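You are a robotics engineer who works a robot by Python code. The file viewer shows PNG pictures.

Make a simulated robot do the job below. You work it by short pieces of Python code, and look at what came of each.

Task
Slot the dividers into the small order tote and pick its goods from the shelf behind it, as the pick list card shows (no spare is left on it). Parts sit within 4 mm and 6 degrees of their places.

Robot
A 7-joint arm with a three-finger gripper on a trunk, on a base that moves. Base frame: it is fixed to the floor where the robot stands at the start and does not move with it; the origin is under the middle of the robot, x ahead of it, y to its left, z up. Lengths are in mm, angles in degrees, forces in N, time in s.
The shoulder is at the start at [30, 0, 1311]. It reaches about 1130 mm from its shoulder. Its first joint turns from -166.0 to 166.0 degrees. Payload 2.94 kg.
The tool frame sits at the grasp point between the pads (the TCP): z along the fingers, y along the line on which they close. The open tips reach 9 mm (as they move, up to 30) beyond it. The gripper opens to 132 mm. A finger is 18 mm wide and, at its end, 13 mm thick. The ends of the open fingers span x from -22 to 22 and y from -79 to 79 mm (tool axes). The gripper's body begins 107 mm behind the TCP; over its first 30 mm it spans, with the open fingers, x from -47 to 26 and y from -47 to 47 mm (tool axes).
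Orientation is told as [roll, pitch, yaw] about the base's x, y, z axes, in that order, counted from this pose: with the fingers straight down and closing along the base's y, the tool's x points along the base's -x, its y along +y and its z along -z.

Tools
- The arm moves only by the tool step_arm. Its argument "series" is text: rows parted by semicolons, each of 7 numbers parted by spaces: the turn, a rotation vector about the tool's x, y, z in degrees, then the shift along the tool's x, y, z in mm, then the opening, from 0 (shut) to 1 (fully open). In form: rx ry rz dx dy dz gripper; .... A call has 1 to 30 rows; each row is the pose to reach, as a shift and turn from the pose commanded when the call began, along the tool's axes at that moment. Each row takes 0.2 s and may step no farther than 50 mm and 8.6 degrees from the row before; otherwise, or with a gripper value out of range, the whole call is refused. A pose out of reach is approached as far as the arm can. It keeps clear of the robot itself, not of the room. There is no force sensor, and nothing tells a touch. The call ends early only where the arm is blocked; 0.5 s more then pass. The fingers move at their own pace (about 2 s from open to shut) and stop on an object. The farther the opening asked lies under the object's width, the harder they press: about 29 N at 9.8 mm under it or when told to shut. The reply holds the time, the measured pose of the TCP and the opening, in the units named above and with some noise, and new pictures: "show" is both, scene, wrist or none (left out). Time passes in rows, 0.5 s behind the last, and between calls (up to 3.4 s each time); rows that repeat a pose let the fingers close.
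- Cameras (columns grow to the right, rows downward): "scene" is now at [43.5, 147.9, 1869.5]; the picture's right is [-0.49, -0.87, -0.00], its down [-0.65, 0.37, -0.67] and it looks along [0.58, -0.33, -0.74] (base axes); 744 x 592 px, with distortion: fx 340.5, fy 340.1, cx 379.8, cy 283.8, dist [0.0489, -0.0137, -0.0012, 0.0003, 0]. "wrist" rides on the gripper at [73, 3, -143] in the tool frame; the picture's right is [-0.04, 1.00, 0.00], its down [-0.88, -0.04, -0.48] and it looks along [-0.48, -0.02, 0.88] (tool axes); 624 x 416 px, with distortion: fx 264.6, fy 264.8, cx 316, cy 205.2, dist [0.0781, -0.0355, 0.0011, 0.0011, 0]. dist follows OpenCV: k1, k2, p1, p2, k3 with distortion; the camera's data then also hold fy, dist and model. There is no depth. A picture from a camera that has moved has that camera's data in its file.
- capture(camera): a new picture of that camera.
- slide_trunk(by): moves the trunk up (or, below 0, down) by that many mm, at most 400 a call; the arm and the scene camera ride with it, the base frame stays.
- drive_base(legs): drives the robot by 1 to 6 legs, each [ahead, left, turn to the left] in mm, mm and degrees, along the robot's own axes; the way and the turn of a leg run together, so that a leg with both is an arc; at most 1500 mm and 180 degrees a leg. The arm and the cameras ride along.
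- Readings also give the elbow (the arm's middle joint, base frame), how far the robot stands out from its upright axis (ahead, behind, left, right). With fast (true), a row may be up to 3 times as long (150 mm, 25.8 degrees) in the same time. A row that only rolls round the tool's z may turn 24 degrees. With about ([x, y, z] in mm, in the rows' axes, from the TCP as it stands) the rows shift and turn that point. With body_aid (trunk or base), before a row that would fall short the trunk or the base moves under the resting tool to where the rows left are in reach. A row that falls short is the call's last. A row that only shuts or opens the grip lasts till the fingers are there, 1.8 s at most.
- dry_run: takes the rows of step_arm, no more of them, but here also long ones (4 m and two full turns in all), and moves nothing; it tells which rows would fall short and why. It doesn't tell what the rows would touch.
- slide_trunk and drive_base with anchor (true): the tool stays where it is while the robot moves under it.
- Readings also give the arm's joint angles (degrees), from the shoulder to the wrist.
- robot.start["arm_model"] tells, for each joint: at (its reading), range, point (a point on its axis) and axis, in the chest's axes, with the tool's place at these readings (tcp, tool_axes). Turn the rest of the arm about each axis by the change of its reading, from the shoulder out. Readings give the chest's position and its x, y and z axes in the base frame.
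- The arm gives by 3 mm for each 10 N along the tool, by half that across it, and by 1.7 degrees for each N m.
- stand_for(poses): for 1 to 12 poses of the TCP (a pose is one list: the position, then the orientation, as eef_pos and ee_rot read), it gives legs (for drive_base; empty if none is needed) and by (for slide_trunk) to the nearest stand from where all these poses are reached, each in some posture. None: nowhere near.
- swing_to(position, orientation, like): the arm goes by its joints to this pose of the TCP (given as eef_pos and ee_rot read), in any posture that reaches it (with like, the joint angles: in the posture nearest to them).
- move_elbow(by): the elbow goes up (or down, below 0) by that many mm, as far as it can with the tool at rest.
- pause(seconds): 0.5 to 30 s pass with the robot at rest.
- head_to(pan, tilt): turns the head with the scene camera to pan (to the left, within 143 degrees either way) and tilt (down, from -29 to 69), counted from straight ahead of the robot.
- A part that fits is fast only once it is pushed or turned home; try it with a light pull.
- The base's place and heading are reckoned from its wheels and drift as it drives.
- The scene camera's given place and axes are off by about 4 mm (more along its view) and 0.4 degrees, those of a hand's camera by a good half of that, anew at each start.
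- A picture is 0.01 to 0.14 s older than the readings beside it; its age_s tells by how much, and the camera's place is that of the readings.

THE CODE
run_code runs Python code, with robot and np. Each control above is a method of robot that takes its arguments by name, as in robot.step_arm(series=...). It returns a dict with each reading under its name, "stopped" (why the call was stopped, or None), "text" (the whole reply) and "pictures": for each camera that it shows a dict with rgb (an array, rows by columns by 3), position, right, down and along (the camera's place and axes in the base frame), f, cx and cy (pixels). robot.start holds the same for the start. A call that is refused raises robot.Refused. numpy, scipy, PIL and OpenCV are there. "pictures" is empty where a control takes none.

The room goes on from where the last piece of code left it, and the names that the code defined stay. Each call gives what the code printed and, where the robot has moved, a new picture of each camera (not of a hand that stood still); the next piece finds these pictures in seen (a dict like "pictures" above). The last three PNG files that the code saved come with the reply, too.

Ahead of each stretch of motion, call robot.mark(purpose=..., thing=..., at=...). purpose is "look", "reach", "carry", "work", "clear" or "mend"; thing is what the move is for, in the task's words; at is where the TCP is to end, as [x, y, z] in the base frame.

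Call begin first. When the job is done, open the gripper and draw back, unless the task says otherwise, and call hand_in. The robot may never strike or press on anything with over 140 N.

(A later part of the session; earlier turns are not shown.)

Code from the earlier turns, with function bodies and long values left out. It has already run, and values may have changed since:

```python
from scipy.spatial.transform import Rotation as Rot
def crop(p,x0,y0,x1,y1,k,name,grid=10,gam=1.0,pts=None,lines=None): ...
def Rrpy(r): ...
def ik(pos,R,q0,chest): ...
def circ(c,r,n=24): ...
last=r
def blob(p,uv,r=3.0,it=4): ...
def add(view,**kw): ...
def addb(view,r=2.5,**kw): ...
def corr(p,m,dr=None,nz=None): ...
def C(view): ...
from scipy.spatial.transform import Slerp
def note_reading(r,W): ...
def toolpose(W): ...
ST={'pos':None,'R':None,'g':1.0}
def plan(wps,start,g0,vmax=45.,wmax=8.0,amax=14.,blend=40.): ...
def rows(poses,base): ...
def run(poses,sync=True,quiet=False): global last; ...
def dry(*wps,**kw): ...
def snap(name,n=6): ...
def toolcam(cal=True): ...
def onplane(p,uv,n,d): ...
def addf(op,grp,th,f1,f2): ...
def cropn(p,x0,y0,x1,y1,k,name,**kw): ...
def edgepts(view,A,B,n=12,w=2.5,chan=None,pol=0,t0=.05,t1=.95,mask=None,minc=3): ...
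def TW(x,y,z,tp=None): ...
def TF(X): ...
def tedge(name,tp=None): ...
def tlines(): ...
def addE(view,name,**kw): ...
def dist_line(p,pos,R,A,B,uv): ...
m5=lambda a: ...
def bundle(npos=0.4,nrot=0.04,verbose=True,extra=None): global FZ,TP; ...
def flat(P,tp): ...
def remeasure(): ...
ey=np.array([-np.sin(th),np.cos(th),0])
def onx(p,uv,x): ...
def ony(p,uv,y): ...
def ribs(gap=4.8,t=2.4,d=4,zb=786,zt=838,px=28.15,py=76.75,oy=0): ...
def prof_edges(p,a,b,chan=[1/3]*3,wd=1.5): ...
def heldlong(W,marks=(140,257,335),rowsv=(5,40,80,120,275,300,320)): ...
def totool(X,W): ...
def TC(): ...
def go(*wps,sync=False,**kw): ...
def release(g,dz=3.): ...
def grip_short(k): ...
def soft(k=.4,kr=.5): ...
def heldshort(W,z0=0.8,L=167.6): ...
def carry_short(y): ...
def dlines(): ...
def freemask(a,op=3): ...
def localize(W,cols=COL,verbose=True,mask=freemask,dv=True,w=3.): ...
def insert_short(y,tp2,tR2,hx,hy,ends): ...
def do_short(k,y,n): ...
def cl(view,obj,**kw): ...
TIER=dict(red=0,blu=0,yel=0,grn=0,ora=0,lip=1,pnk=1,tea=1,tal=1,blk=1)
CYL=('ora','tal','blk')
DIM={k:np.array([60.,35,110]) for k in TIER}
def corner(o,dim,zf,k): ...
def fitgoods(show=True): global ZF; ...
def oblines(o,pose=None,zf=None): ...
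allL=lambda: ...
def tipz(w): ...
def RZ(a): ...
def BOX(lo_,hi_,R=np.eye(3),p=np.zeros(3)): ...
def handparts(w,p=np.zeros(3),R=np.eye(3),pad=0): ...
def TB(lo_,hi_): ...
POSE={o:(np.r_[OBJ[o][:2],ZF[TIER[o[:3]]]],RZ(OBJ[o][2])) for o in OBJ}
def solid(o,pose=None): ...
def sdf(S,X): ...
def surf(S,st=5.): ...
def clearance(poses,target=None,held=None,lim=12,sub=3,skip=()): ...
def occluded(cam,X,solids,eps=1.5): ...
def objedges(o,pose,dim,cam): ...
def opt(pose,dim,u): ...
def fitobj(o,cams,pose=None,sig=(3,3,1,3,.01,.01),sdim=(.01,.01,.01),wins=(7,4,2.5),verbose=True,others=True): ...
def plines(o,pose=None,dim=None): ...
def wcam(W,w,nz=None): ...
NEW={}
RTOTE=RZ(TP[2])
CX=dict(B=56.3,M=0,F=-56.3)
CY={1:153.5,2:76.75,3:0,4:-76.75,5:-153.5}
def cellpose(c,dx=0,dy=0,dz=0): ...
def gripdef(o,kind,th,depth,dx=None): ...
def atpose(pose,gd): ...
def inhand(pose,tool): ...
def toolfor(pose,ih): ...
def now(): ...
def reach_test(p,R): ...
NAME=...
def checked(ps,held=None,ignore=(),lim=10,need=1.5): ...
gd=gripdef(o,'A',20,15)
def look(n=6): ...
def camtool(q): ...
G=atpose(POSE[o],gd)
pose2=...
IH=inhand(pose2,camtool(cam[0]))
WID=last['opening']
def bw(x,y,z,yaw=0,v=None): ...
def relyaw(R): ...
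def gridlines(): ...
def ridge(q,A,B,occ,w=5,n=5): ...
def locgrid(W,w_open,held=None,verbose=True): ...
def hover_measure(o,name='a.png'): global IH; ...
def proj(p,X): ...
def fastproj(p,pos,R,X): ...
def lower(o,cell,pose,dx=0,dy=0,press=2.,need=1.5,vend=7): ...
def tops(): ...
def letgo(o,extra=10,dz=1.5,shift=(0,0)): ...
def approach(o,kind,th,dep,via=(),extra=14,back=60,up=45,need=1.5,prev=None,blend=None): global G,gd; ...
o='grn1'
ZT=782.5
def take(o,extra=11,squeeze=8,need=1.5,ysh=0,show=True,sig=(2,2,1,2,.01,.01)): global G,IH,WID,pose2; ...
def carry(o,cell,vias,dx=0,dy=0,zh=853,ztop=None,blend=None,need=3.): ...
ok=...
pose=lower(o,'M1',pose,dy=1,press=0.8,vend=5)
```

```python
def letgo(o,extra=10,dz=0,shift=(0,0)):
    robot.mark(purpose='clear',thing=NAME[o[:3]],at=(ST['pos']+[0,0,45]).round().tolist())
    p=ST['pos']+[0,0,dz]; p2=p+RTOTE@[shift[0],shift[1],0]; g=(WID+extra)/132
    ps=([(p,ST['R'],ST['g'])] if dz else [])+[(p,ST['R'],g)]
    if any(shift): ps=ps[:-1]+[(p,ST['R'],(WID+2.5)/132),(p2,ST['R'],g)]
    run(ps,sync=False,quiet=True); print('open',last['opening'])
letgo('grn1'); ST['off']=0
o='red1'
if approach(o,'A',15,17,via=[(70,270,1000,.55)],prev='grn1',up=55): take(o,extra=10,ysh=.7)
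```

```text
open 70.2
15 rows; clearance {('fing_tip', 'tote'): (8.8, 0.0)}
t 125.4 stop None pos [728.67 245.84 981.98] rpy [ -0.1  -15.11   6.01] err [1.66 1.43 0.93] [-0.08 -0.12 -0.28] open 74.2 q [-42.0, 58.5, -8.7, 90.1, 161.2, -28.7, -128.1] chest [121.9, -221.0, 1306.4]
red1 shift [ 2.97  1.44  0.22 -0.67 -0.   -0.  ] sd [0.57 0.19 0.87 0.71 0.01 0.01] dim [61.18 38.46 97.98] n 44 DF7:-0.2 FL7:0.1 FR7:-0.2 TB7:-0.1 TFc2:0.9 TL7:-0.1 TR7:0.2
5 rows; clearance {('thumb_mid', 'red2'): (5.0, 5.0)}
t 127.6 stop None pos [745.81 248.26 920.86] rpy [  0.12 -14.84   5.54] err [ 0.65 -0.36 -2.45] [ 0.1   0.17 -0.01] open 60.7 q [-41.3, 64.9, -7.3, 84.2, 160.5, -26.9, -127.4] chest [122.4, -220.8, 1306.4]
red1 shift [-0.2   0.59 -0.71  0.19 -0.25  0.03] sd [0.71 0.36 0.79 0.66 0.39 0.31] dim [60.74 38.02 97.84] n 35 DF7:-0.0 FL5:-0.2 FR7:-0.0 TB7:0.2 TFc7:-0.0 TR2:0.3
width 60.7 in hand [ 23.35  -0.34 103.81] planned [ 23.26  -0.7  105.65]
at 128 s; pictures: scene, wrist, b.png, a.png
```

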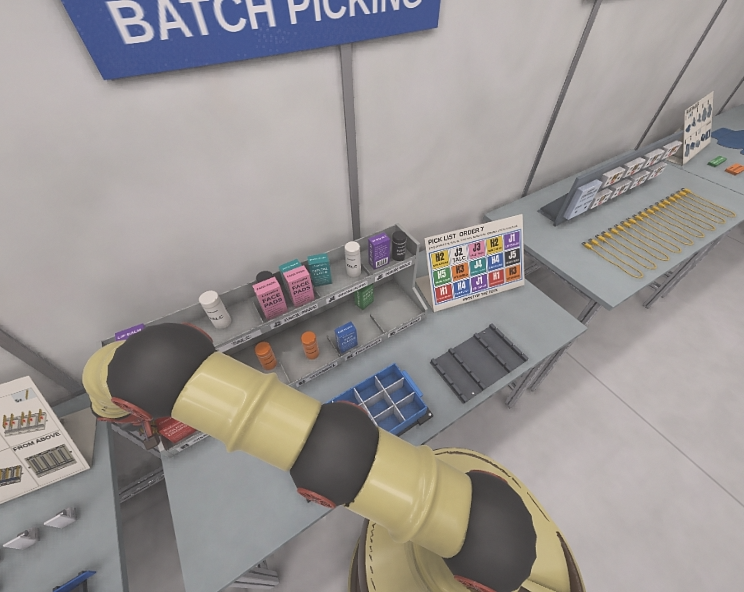

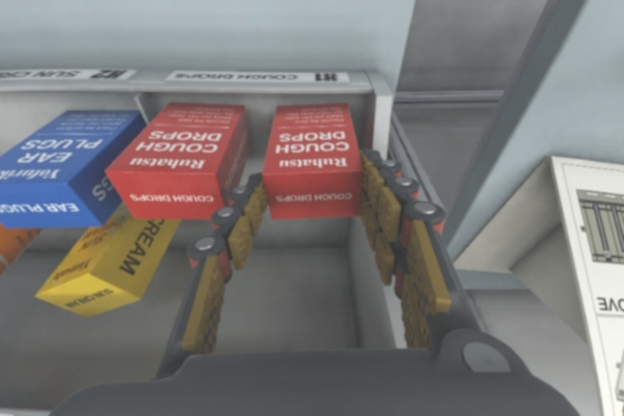

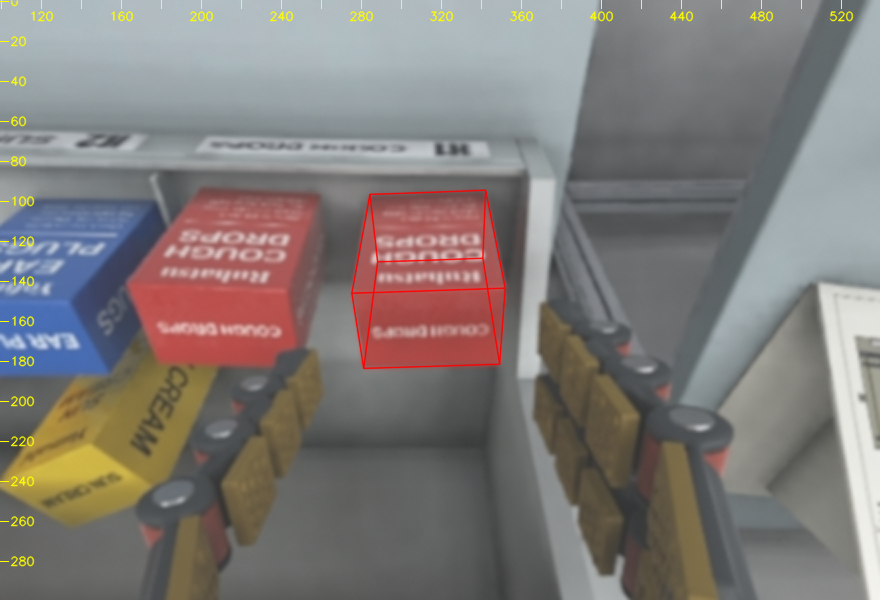

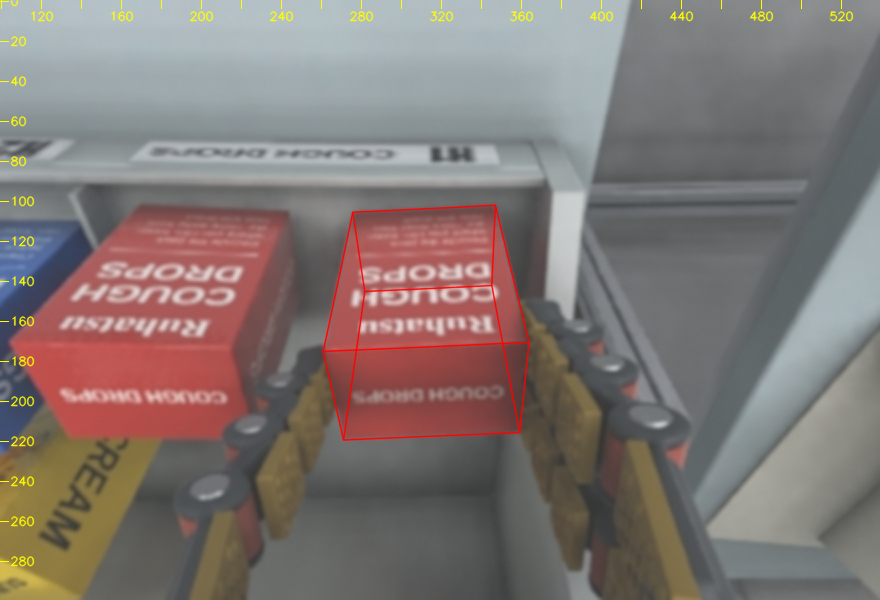

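```python
ok=carry(o,'F1',lambda s,y0,tx,ty,z:[(s[0]-5,s[1],s[2]+48,y0,28),(130,s[1]-25,885,0),(-57,250,885)],dy=2,ztop=885,blend=[20,60,50,15])
if ok: W,cam,pose=hover_measure(o,'b.png')
```

```text
17 rows; clearance {('thumb_mid', 'red2'): (9.1, 0.0)}
t 131.3 stop None pos [459.59 -52.36 956.71] rpy [  0.3  -14.92   3.  ] err [ 2.   -1.28 -2.61] [-0.08 -0.06  0.2 ] open 60.7 q [-34.8, -9.2, 65.7, 112.3, 76.0, -7.9, -44.8] chest [117.7, -226.6, 1306.0]
locgrid nz [-0.24 -1.05 -0.17 -0.04  0.05 -0.02] lines 11 rms 0.23
red1 shift [-0.44 -0.04 -0.17 -0.45 -0.05 -0.39] sd [0.57 0.35 0.65 0.71 0.42 0.32] dim [60.61 38.2  97.86] n 35 DF7:0.1 FL6:-0.2 FR7:0.2 TB7:-0.4 TFc6:0.7 TR2:0.1
tool [-58.86 152.62 956.44] cmd [-60.37 155.17 959.33] | pack bottom [-54.57 152.62 849.95] rot [-0.17 -0.38 -0.28]
at 131 s; pictures: scene, wrist, b.png
```

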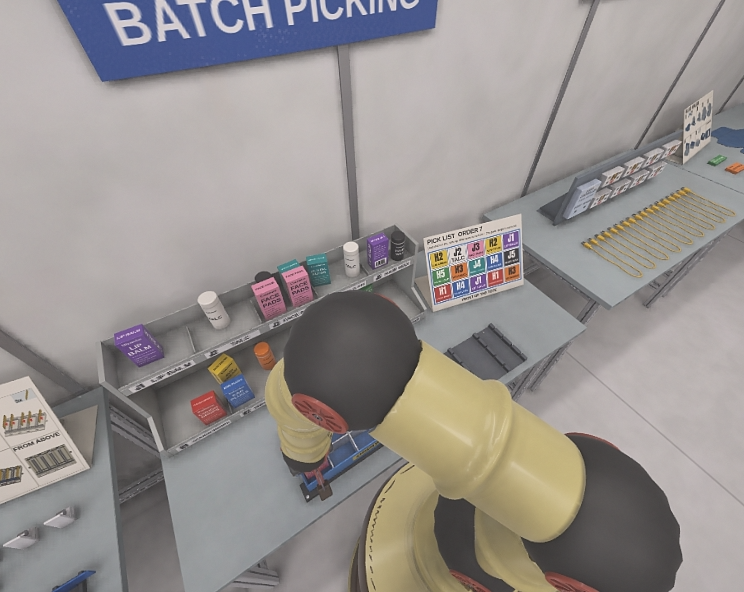

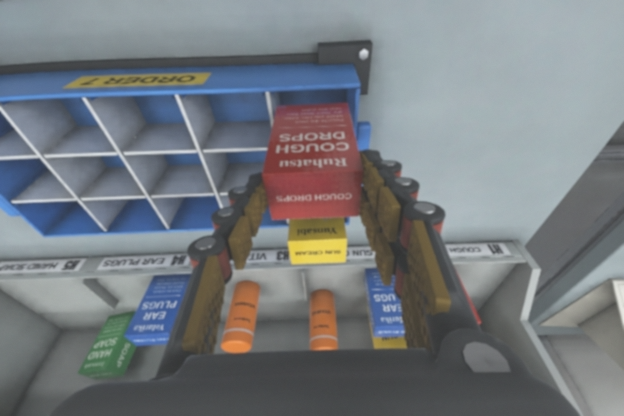

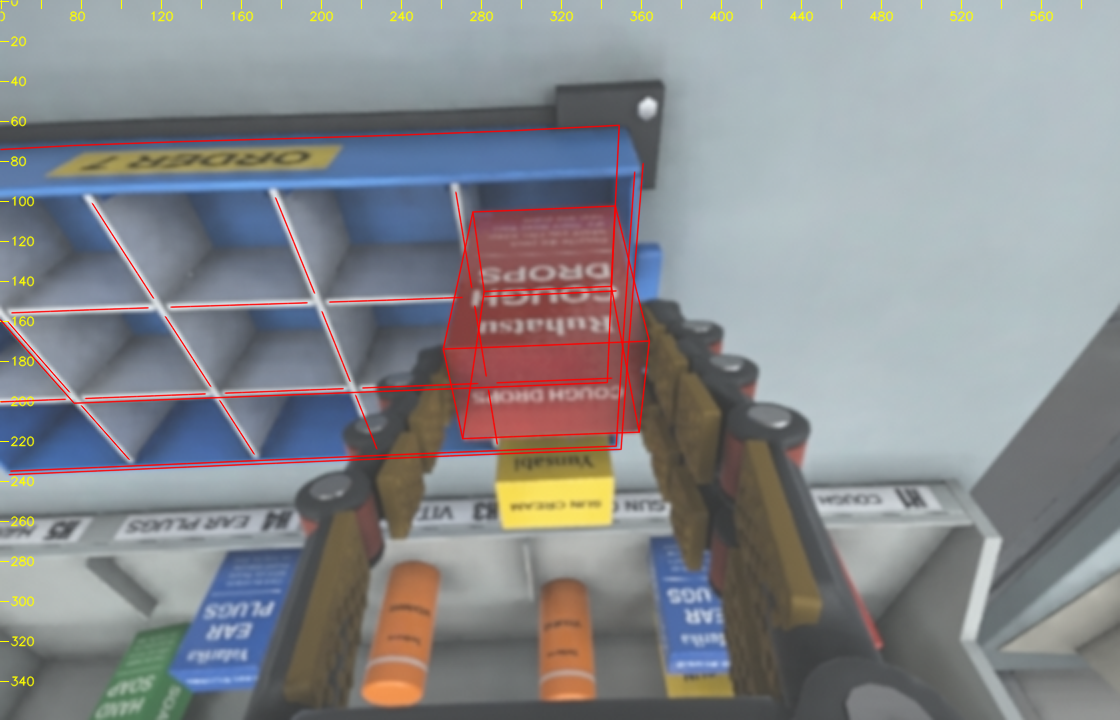

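```python
pose=lower(o,'F1',pose,dy=2,press=0.8,vend=5)
```

```text
clearance {}
t 133.1 stop None pos [457.54 -48.63 891.03] rpy [  0.16 -14.61   2.95] err [ 1.1  -0.03 -0.1 ] [-0.38 -0.14 -0.16] open 61.1 q [-35.5, -10.5, 83.7, 96.8, 71.1, -8.2, -39.0] chest [117.4, -226.4, 1306.1]
locgrid nz [ 0.59 -1.08 -1.    0.03  0.07 -0.02] lines 10 rms 0.29
red1 shift [-0.16  0.05  0.07  0.35  0.12 -2.39] sd [0.57 0.42 0.68 0.99 0.97 0.91] dim [60.73 38.08 97.85] n 20 FL1:-0.0 FR3:-0.0 TB7:-0.1 TFc7:0.2 TR2:0.2
pack bottom [4.   3.15 1.04] rot [-0.12 -2.44  0.01] lag z 1.6600279051473308
at 133 s; pictures: scene, wrist, a.png
```

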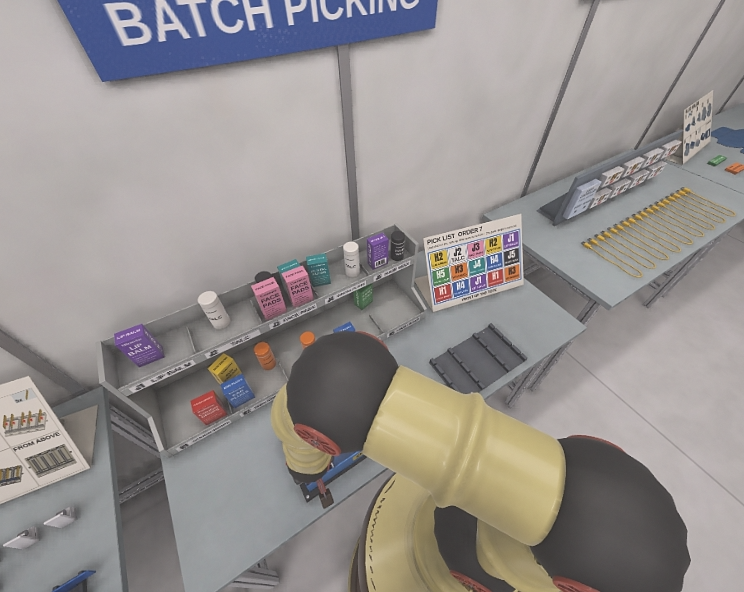

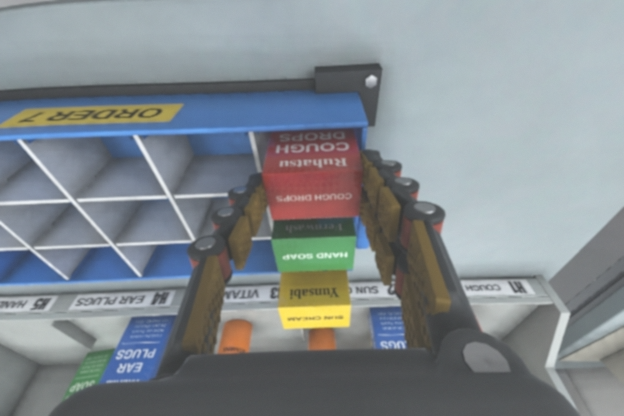

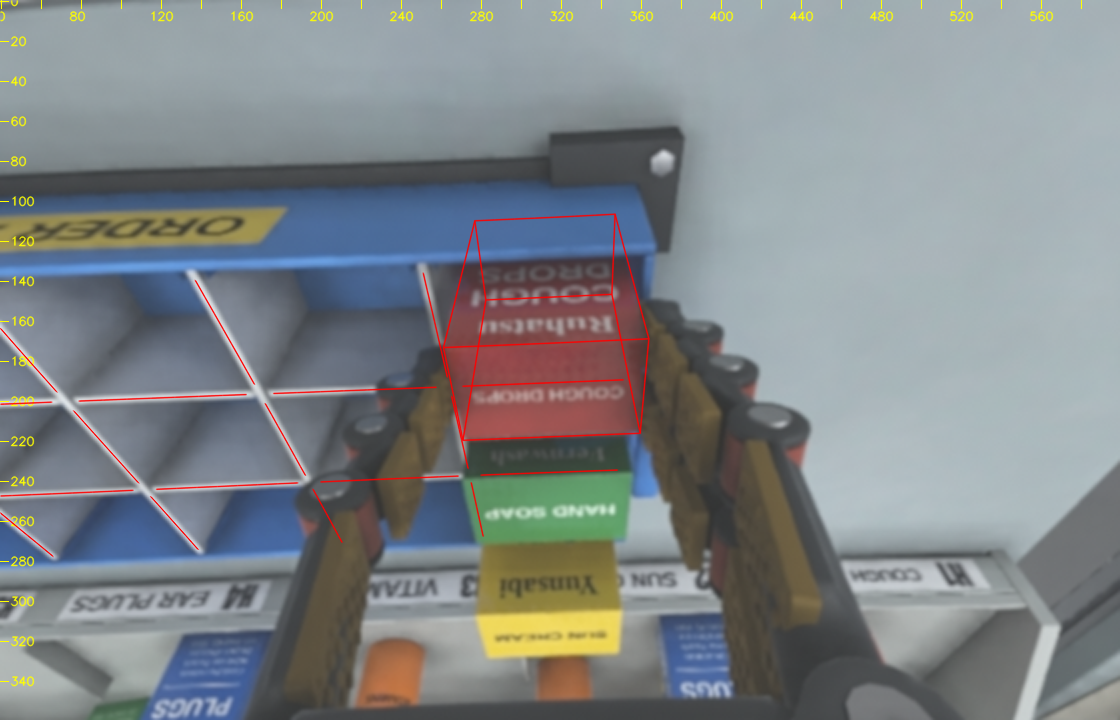

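```python
def seated(o,cell,name='a.png'):
    W=look(); nz=locgrid(W,WID,(o,IH)); cam=wcam(W,WID,nz); p,R=camtool(cam[0])
    pose,_=fitobj(o,[cam],pose=(p+R@IH[0],R@IH[1]),sig=(1,1,1,1.5,.3,.3),sdim=(.3,.3,.3),verbose=False)
    print('SEATED',o,'offset',TF(pose[0])-TF(cellpose(cell)[0]),'rot',Rot.from_matrix(RTOTE.T@pose[1]).as_euler('xyz',degrees=True))
    if name: crop(cam[0],40,0,600,360,2,name,lines=plines(o,pose)+gridlines(),grid=20)
    POSE[o]=(np.r_[pose[0][:2],ZT],RZ(np.degrees(np.arctan2(pose[1][1,0],pose[1][0,0])))); ST['off']=p-ST['pos']
    return pose
def lower(o,cell,pose,dx=0,dy=0,press=.6,need=1.5,vend=5):
    tgt=cellpose(cell,dx,dy); Rt=tgt[1]
    if o[:3] in CYL: z=pose[1][:,2]; Rt=Rot.from_rotvec(np.cross(z,[0,0,1])).as_matrix()@pose[1]
    dR=Rt@pose[1].T; P=tgt[0]+dR@(ST['pos']-pose[0]); R=dR@ST['R']; h=pose[0][2]-ZT
    ps=plan([(P+[0,0,h-8],R,ST['g'],10),(P+[0,0,10],R,ST['g'],20),(P-[0,0,press],R,ST['g'],vend)],now()[:2],ST['g'],blend=3)
    tp=toolfor(pose,IH); off=tp[0]-ST['pos']; c={k:v for k,v in clearance([(p+off,r_,g) for p,r_,g in ps],held=(o,IH,WID),lim=8).items() if k not in [('HELD','tote'),('HELD','table')]}
    print('clearance',c)
    if any(v[0]<need for v in c.values()): print('NOT MOVED'); return None
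    run(ps,sync=False); return seated(o,cell)
seated('red1','F1',None)
p=ST['pos']-1.0*ey+[0,0,1.0]; run([(p,ST['R'],ST['g'])],sync=False,quiet=True); seated('red1','F1',None)
letgo('red1')
o='red2'
if approach(o,'A',15,17,via=[(90,260,985,.5)],prev='red1',up=55): take(o,extra=10,ysh=1)
```

```text
locgrid nz [ 0.59 -1.08 -0.99  0.03  0.07 -0.02] lines 10 rms 0.29
SEATED red1 offset [0.27 3.04 1.07] rot [-0.22 -0.2  -0.44]
locgrid nz [ 0.   -1.63 -1.02  0.    0.07 -0.05] lines 10 rms 0.27
SEATED red1 offset [0.18 2.52 1.71] rot [ 0.15  0.06 -0.33]
open 70.4
14 rows; clearance {}
t 137.6 stop None pos [732.48 157.98 981.01] rpy [  0.12 -14.76   2.25] err [0.79 0.28 0.31] [0.11 0.25 0.24] open 74.5 q [-36.2, 54.7, -9.3, 100.4, 158.4, -22.8, -126.6] chest [122.7, -221.8, 1307.7]
red2 shift [ 2.4   0.3   0.46 -0.65 -0.   -0.  ] sd [0.57 0.18 0.87 0.68 0.01 0.01] dim [61.01 38.14 97.88] n 46 DF7:-0.2 FL7:0.0 FR7:-0.2 TB7:-0.1 TFc4:1.0 TL7:0.0 TR7:0.0
5 rows; clearance {('thumb_mid', 'blu1'): (3.9, 5.0), ('thumb_tip', 'blu1'): (5.7, 5.0)}
t 139.8 stop None pos [750.4  159.38 923.49] rpy [ -0.05 -14.9    1.2 ] err [ 0.82 -0.31  0.29] [-0.05  0.1  -0.21] open 61.0 q [-35.6, 61.1, -7.8, 94.7, 155.7, -21.0, -123.5] chest [122.9, -221.8, 1307.7]
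red2 shift [-0.03  0.53 -0.61  0.17 -0.19  0.15] sd [0.69 0.35 0.79 0.68 0.39 0.31] dim [60.92 38.03 97.68] n 36 DF7:0.0 FL6:-0.2 FR7:0.0 TB7:-0.0 TFc7:-0.1 TR2:0.6
width 61.0 in hand [ 24.29  -0.36 106.  ] planned [ 23.17  -1.   105.37]
at 140 s; pictures: scene, wrist, b.png, a.png
```

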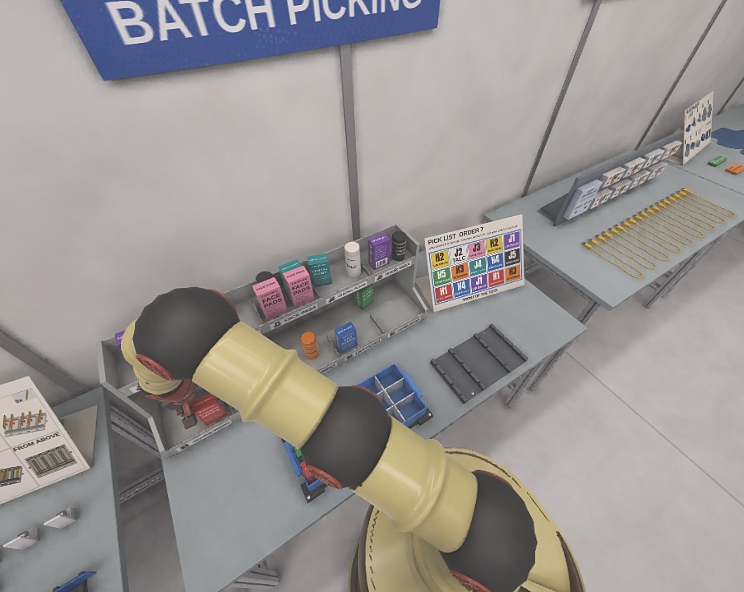

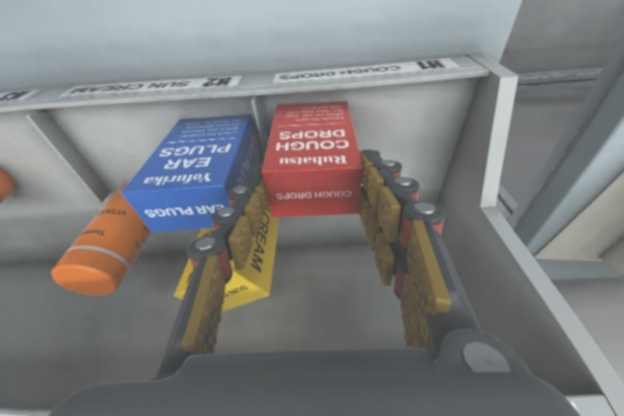

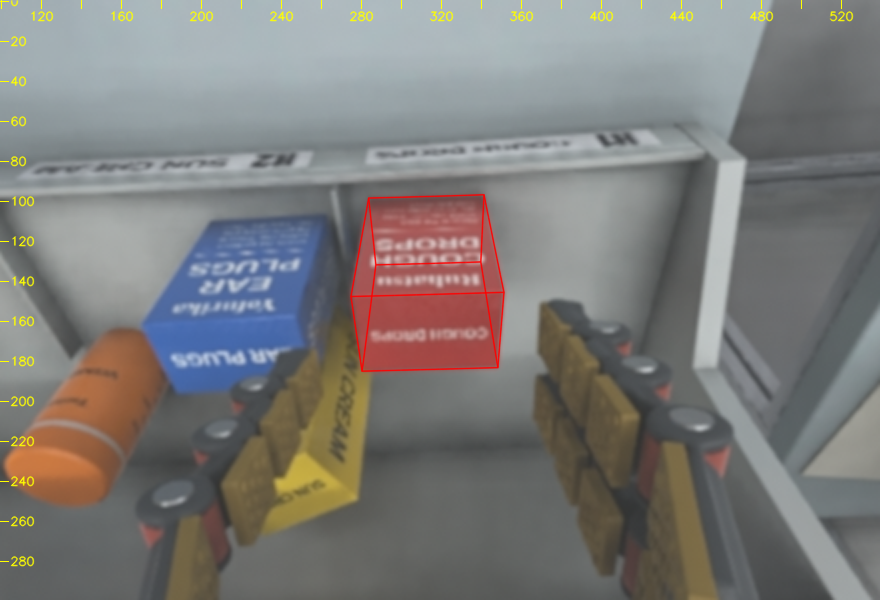

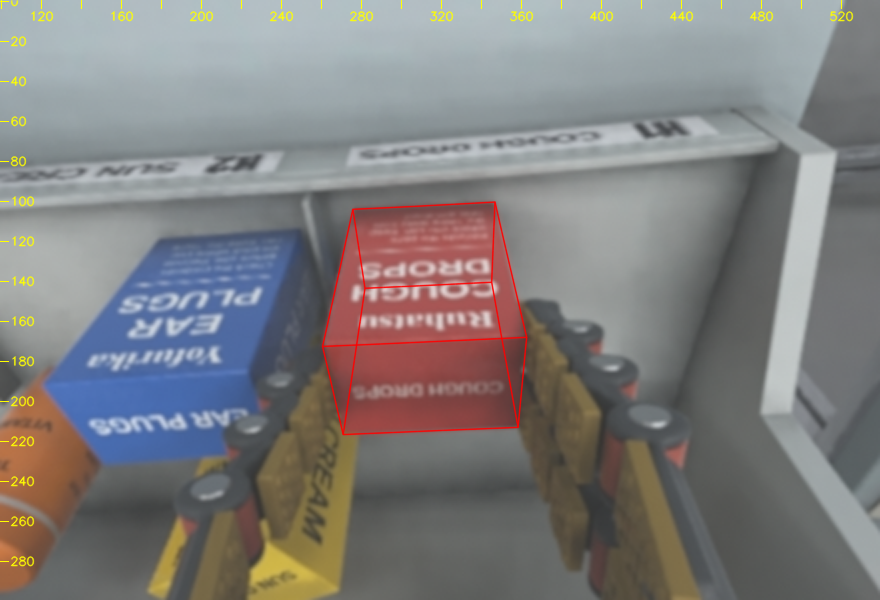

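```python
def put(o,cell,vias,dx=0,dy=0,need=1.5,**kw):
    if not carry(o,cell,vias,dx,dy,**kw): return False
    W,cam,pose=hover_measure(o,'b.png')
    e=TF(pose[0])-TF(cellpose(cell,dx,dy)[0])
    if np.abs(e[:2]).max()>6 or abs(last['opening']-WID)>1.5: print('CHECK',e); return False
    return lower(o,cell,pose,dx,dy,need=need) is not None
ok=put(o,'F4',lambda s,y0,tx,ty,z:[(s[0]-5,s[1]+1,s[2]+48,y0,28),(155,s[1]-10,890,0),(125,50,895)],dy=1,ztop=885,blend=[20,40,80,15])
```

```text
20 rows; clearance {('thumb_mid', 'blu1'): (5.5, 0.0)}
t 144.2 stop None pos [ 471.04 -282.35  960.34] rpy [ -0.11 -14.93   2.86] err [ 1.05 -0.81 -1.33] [-0.25  0.12  0.13] open 61.0 q [12.9, -23.0, 77.2, 111.6, 94.8, 4.0, -109.8] chest [117.9, -227.3, 1307.0]
locgrid nz [ 0.12  0.   -0.45  0.06  0.02  0.04] lines 14 rms 0.36
red2 shift [-0.51  0.12 -0.17 -0.36 -0.13 -0.32] sd [0.55 0.36 0.67 0.72 0.45 0.3 ] dim [60.73 38.27 97.72] n 36 DF7:0.2 FL6:-0.3 FR7:0.4 TB7:-0.6 TFc7:0.6 TR2:0.1
tool [-59.29 -76.3  959.85] cmd [-60.38 -75.63 961.67] | pack bottom [-55.46 -76.86 851.01] rot [-0.31 -0.17 -0.19]
clearance {}
t 145.8 stop None pos [ 470.19 -282.5   891.99] rpy [  0.35 -15.02   2.75] err [ 0.74 -1.43 -0.59] [-0.11 -0.14 -0.06] open 61.0 q [13.4, -26.0, 95.3, 97.5, 107.2, 4.7, -122.6] chest [118.3, -227.9, 1304.5]
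locgrid nz [ 0.87 -0.33 -0.17  0.09  0.02 -0.  ] lines 15 rms 0.37
SEATED red2 offset [1.07 0.39 0.57] rot [ 0.16 -0.39 -0.69]
at 146 s; pictures: scene, wrist, b.png, a.png
```

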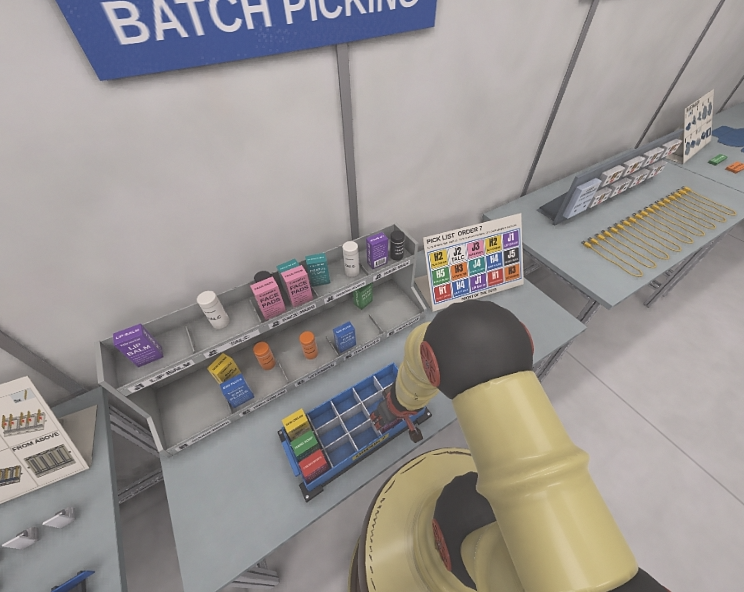

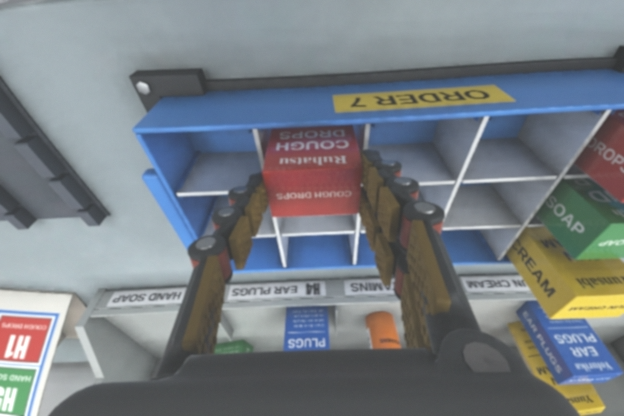

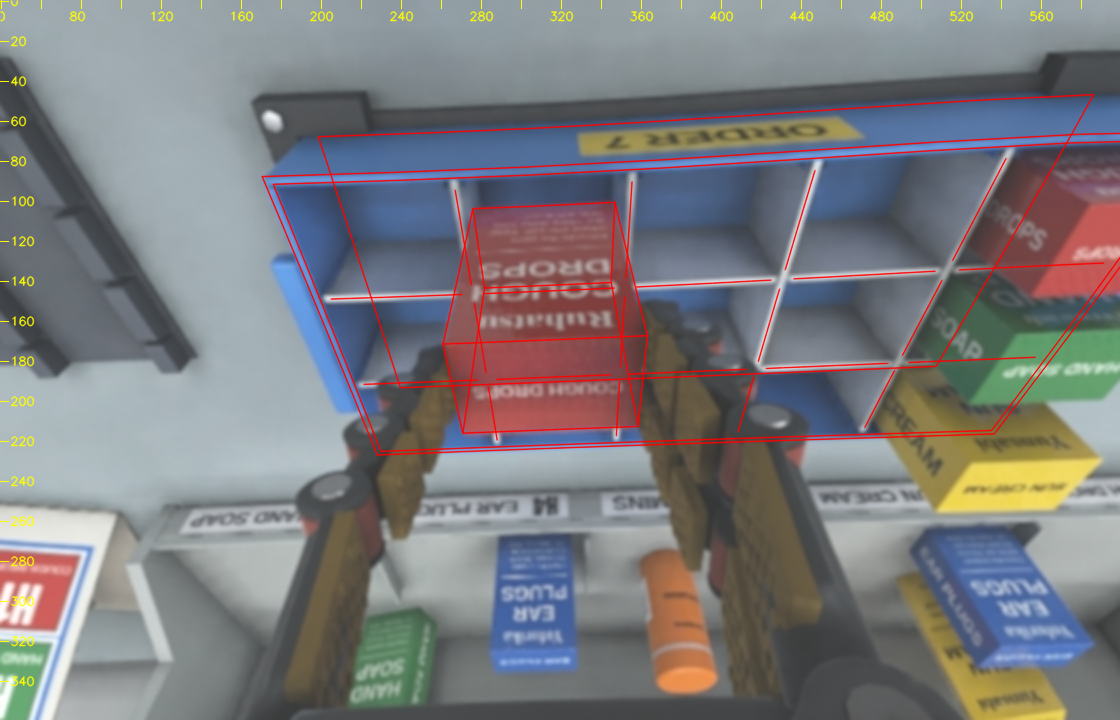

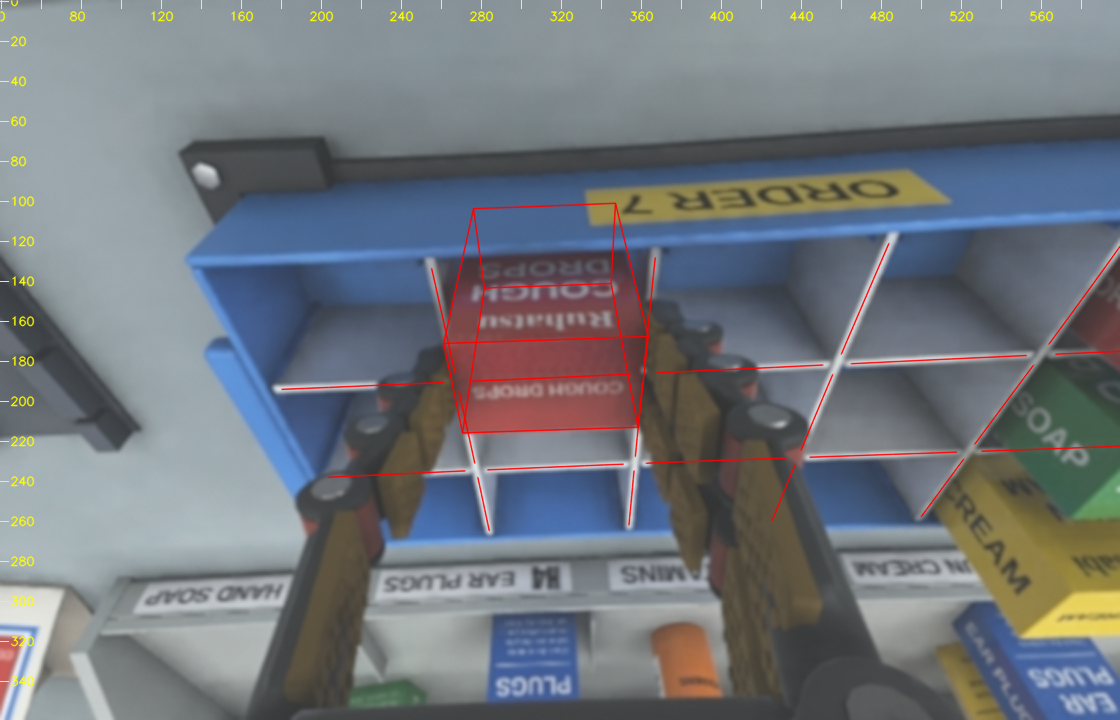

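```python
letgo('red2')
o='blu1'
if approach(o,'A',12,14,via=[(70,60,990,.5)],prev='red2',up=50): take(o,extra=11)
```

```text
open 71.0
16 rows; clearance {}
NOT MOVED would fall short: row 14, 15, 16 (row 14: joint 5 at its end (1 is at the shoulder); short by 21.0 mm and 0.0 degrees; another posture of the arm reaches the last pose; with body_aid the robot looks for a place from which the rows are in reach)
at 148 s; pictures: scene, wrist
```

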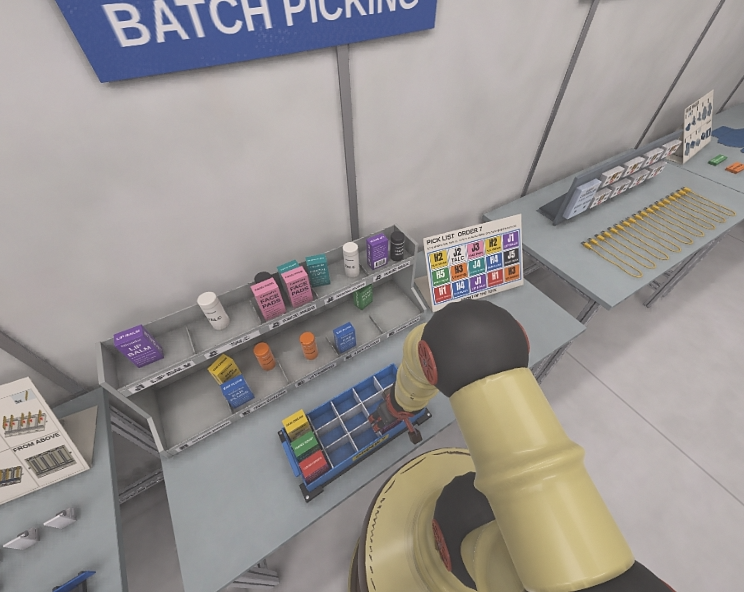

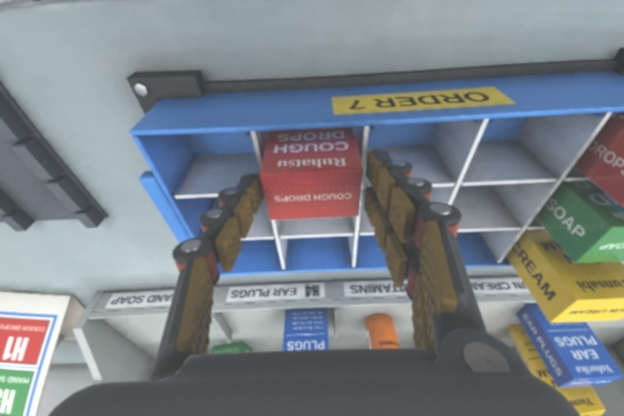

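```python
def approach(o,kind,th,dep,via=(),extra=14,back=60,up=45,need=1.5,prev=None,blend=None,test=False,first=None,then=()):
    """via: (x,y,z,fraction of the turn) or (x,y,z,fraction,rpy in the tote's frame)"""
    global gd,G
    gd=gripdef(o,kind,th,dep); G=atpose(POSE[o],gd); gop=(gd[2]+extra)/132; pre=G[0]-back*G[1][:,2]
    p,R,g=now(); d=-R[:,2]*.35+np.array([0,0,.65]); wp=[(p+d/d[2]*up,R,g,28)] if up else []
    sl=Slerp([0,1],Rot.from_matrix([R,G[1]])); wp+=[(TW(*v[:3]),sl(v[3]).as_matrix() if len(v)<5 else RTOTE@Rrpy(v[4]),g+(gop-g)*v[3]) for v in via]+[(pre,G[1],gop)]
    ps=plan(wp,(p,R),g,blend=blend or [18]*bool(up)+[70]*len(via)); ps+=[ps[-1]]
    allp=ps+[(G[0],G[1],gop)]+[(a,b,gop) for a,b in then]
    if len(allp)>30: allp=[allp[int(round(i))] for i in np.linspace(0,len(ps)-1,30-1-len(then))]+allp[len(ps):]
    t=robot.dry_run(series=rows(allp,(p,R)))['text']
    if test: print(len(ps),t); return 'every row is in reach' in t
    c=clearance([(a+ST.get('off',0)*np.array([1,1,0])*(i<4),b,c_) for i,(a,b,c_) in enumerate([now()]+ps)],lim=10); c={k:v for k,v in c.items() if not(k[1]==prev and v[0]>0)}
    print(len(ps),'rows; clearance',c)
    if 'every row is in reach' not in t or any(v[0]<need for v in c.values()): print('NOT MOVED',t); return False
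    robot.mark(purpose='reach',thing=NAME[o[:3]],at=G[0].round().tolist()); run(ps,sync=False); ST['off']=0; return True
probe=[(TW(200,20,1100),RTOTE@Rrpy([0,0,0]))]
for via in ([(100,-60,990,.4,[0,-3,0])],[(130,-60,990,.4,[0,-3,0])],[(60,-50,985,.4,[0,0,0])],[(160,-50,995,.4,[0,-5,0])],[(60,0,985,.4,[0,0,15])],[(90,40,985,.4,[-8,-8,0])]):
    print(via); approach(o,'A',12,14,via=via,prev='red2',up=50,test=True,then=probe)
```

```text
[(100, -60, 990, 0.4, [0, -3, 0])]
17 every row is in reach
[(130, -60, 990, 0.4, [0, -3, 0])]
18 every row is in reach
[(60, -50, 985, 0.4, [0, 0, 0])]
17 every row is in reach
[(160, -50, 995, 0.4, [0, -5, 0])]
18 every row is in reach
[(60, 0, 985, 0.4, [0, 0, 15])]
16 every row is in reach
[(90, 40, 985, 0.4, [-8, -8, 0])]
16 would fall short: row 14, 15, 16, 17, 18 (row 14: joint 5 at its end (1 is at the shoulder); short by 14.0 mm and 1.0 degrees; another posture of the arm reaches the last pose; with body_aid the robot looks for a place from which the rows are in reach)
at 148 s; pictures: scene, wrist
```

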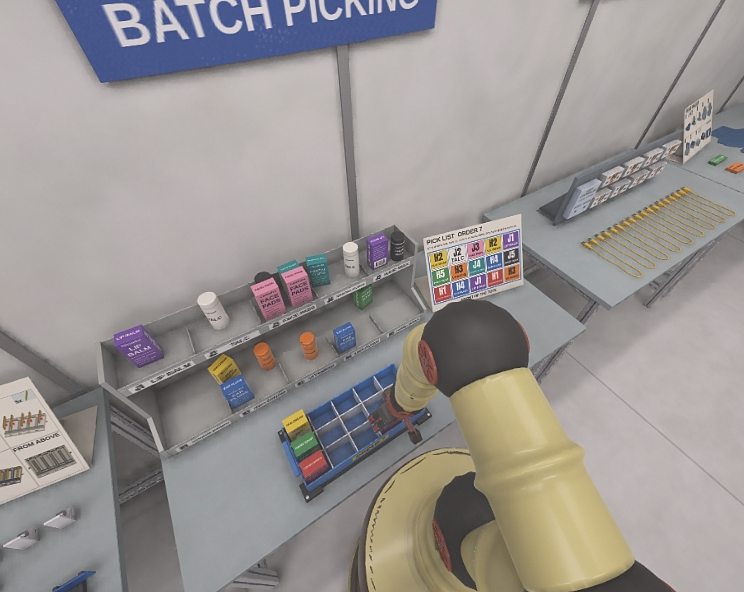

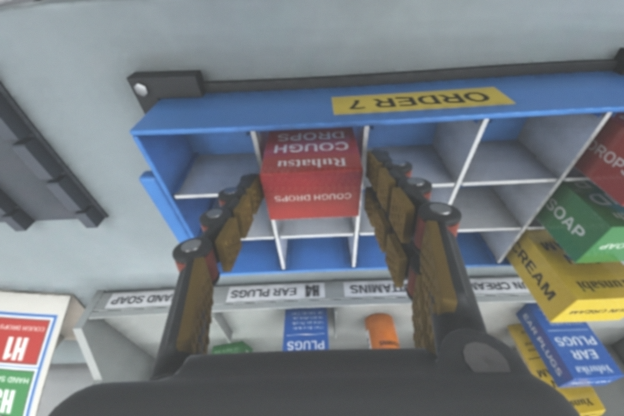

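```python
if approach(o,'A',12,14,via=[(85,-45,990,.4,[0,-2,0])],prev='red2',up=50,then=probe): take(o,extra=11)
```

```text
17 rows; clearance {}
t 154.3 stop None pos [747.4   72.01 983.3 ] rpy [  0.06 -12.17   3.89] err [ 0.62 -0.64 -1.44] [ 0.07 -0.17 -0.23] open 77.2 q [-28.3, 51.1, -7.4, 104.2, -14.0, 21.1, 37.1] chest [120.2, -224.0, 1304.8]
blu1 shift [ 1.9  -0.12  0.42 -0.37  0.   -0.  ] sd [0.53 0.18 0.88 0.67 0.01 0.01] dim [62.92 37.64 97.93] n 47 DF7:-0.1 FL7:0.1 FR7:-0.0 TB7:-0.1 TFc5:1.2 TL7:0.0 TR7:-0.1
5 rows; clearance {}
t 156.9 stop None pos [761.66  72.12 926.42] rpy [ -0.07 -11.78   3.93] err [ 0.55 -1.48 -0.06] [-0.08  0.21  0.16] open 62.6 q [-27.7, 57.2, -5.7, 99.1, -15.1, 18.9, 37.8] chest [120.6, -224.0, 1304.8]
blu1 shift [ 1.44 -1.4  -0.07  0.29 -0.13  0.69] sd [0.67 0.36 0.81 0.66 0.39 0.31] dim [62.64 36.93 97.95] n 34 DF7:0.2 FL5:-0.2 FR7:0.1 TB7:0.1 TFc6:-0.2 TR2:0.0
width 62.6 in hand [ 19.01  -0.01 109.31] planned [ 19.25  -0.   109.27]
at 157 s; pictures: scene, wrist, b.png, a.png
```

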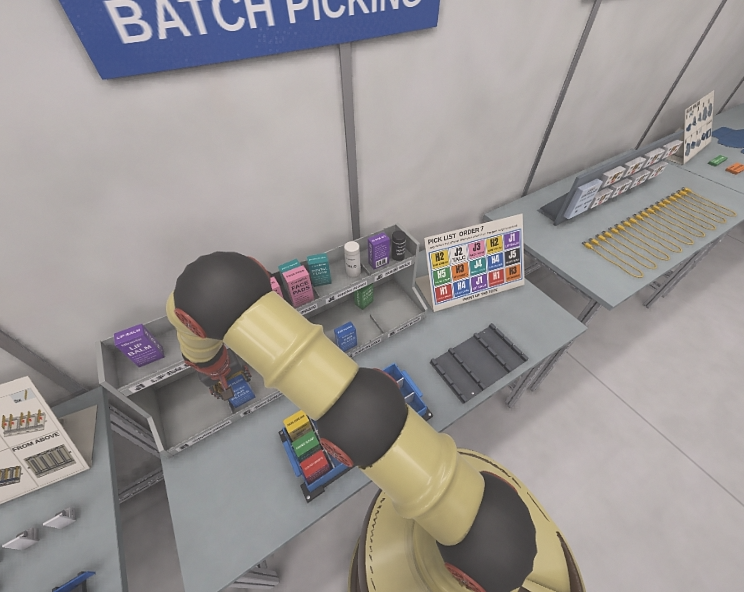

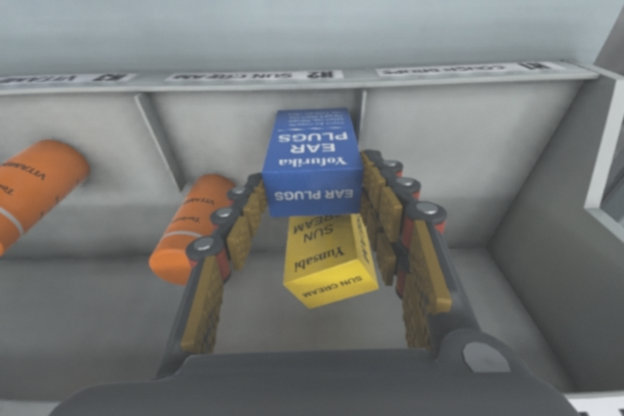

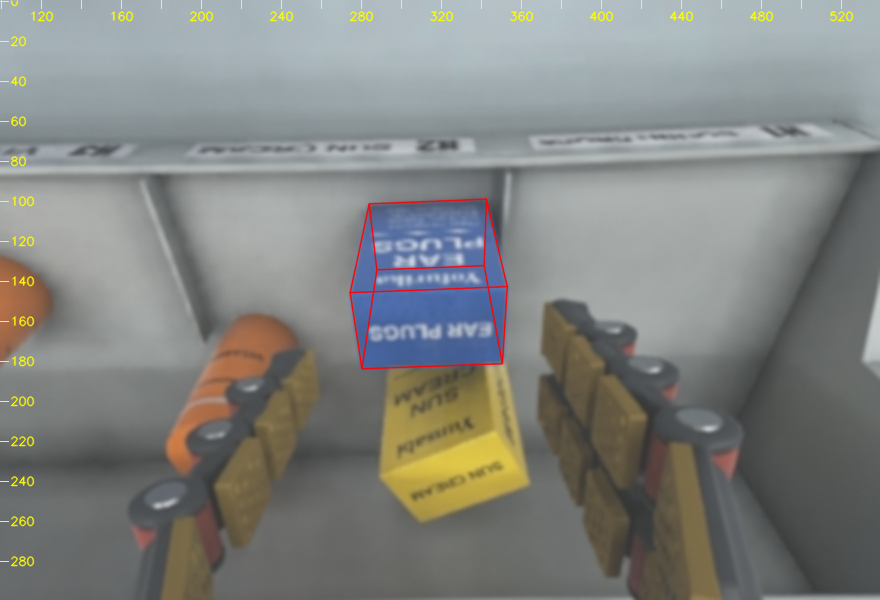

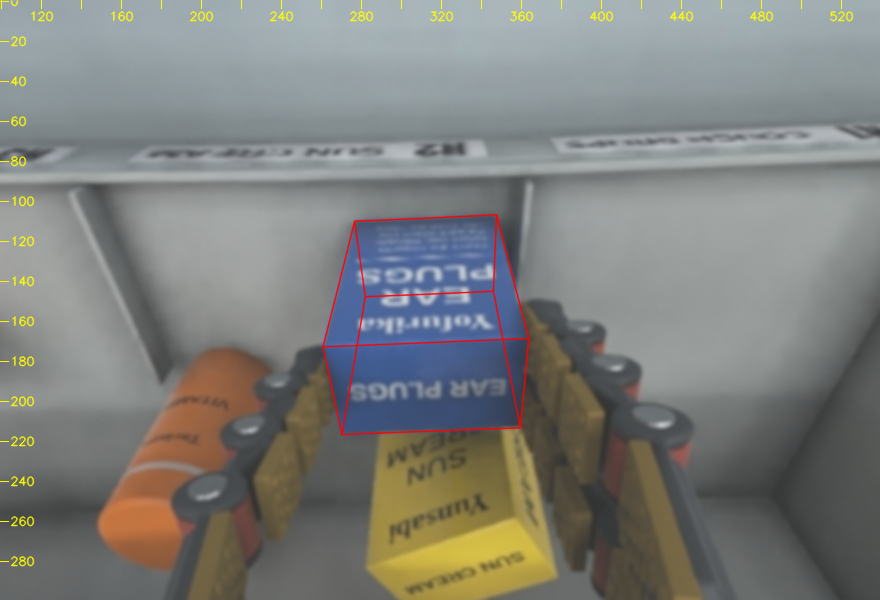

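```python
ok=carry(o,'F2',lambda s,y0,tx,ty,z:[(s[0]-6,s[1],s[2]+48,y0,28),(165,s[1]-20,890,0),(125,60,895),(0,62,890)],dy=-1.8,ztop=888,blend=[20,35,55,25,15])
def refit_placed(k,cam,held=None):
    hs=cam[1]+([solid(held[0],held[1])] if held else []); keepo=POSE.pop(held[0]) if held else None
    pz,_=fitobj(k,[(cam[0],hs)],sig=(1.5,1.5,.5,1.5,.01,.01),sdim=(.2,.2,.2),wins=(4,2.5))
    if held: POSE[held[0]]=keepo
    c=min(((cc,np.linalg.norm(cellpose(cc)[0][:2]-pz[0][:2])) for cc in [a+str(b) for a in 'BMF' for b in range(1,6)]),key=lambda t:t[1])[0]
    print('   ',k,c,'offset',TF(pz[0])-TF(cellpose(c)[0]),'yaw %.1f'%relyaw(pz[1])); return pz
if ok:
    W,cam,pose=hover_measure(o,'b.png')
    for k in ('red1','grn1','yel2','red2'): pz=refit_placed(k,cam,(o,pose)); NEW[k]=pz
    crop(cam[0],200,60,560,330,3,'a.png',lines=plines('red1',NEW['red1'])+plines('grn1',NEW['grn1'])+plines('yel2',NEW['yel2']),grid=20)
```

```text
17 rows; clearance {('HELD', 'sep3'): (7.0, 0.0)}
t 160.8 stop None pos [ 461.56 -130.6   964.31] rpy [  0.08 -12.46   2.98] err [0.63 0.74 0.47] [0.01 0.01 0.05] open 62.6 q [-19.8, -19.7, 72.2, 112.8, -53.1, 4.5, 69.6] chest [118.1, -227.2, 1301.6]
locgrid nz [-0.27 -1.09 -1.07 -0.05  0.09  0.04] lines 13 rms 0.31
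blu1 shift [-0.84  0.13  0.01 -0.1  -0.08 -0.56] sd [0.53 0.39 0.7  0.74 0.45 0.3 ] dim [62.6  37.16 97.98] n 34 DF7:0.1 FL5:-0.2 FR7:-0.0 TB7:-0.6 TFc6:0.4 TR2:0.3
tool [-61.2   74.44 963.08] cmd [-61.34  74.84 963.84] | pack bottom [-56.23  74.49 852.25] rot [-0.11 -0.46 -0.01]
red1 shift [-0.19 -0.71 -0.01  0.1  -0.   -0.  ] sd [0.35 0.29 0.47 0.59 0.01 0.01] dim [60.9  38.08 97.68] n 29 BR1:-0.3 FL3:-0.1 FRc3:-0.2 TB3:-0.8 TFc7:0.2 TL7:-0.1 TRc5:0.3
    red1 F1 offset [-0.01  1.82 -0.01] yaw -0.2
grn1 shift [-0.78 -0.24 -0.08  0.39 -0.   -0.  ] sd [0.96 0.63 0.49 1.41 0.01 0.01] dim [ 60.86  40.75 103.38] n 5 FL2:-0.0 TFc1:0.7 TL2:-0.0
    grn1 M1 offset [ 0.12  1.38 -0.08] yaw 1.0
yel2 shift [ 0.52 -0.4   0.07  0.03 -0.   -0.  ] sd [1.28 0.45 0.49 1.31 0.01 0.01] dim [ 59.02  39.19 122.9 ] n 10 BR4:-0.1 TB1:-0.6 TRc5:-0.1
    yel2 B1 offset [ 2.02 -1.4   0.57] yaw 0.0
red2 shift [-0.8   0.53  0.21  0.89 -0.   -0.  ] sd [0.34 0.42 0.46 0.52 0.01 0.01] dim [60.99 38.18 97.72] n 36 BL3:0.5 FLc3:-0.3 FR2:-0.1 TB7:-0.8 TFc7:0.4 TLc7:0.2 TR7:-0.2
    red2 F4 offset [0.28 0.93 0.21] yaw 0.2
at 161 s; pictures: scene, wrist, b.png, a.png
```

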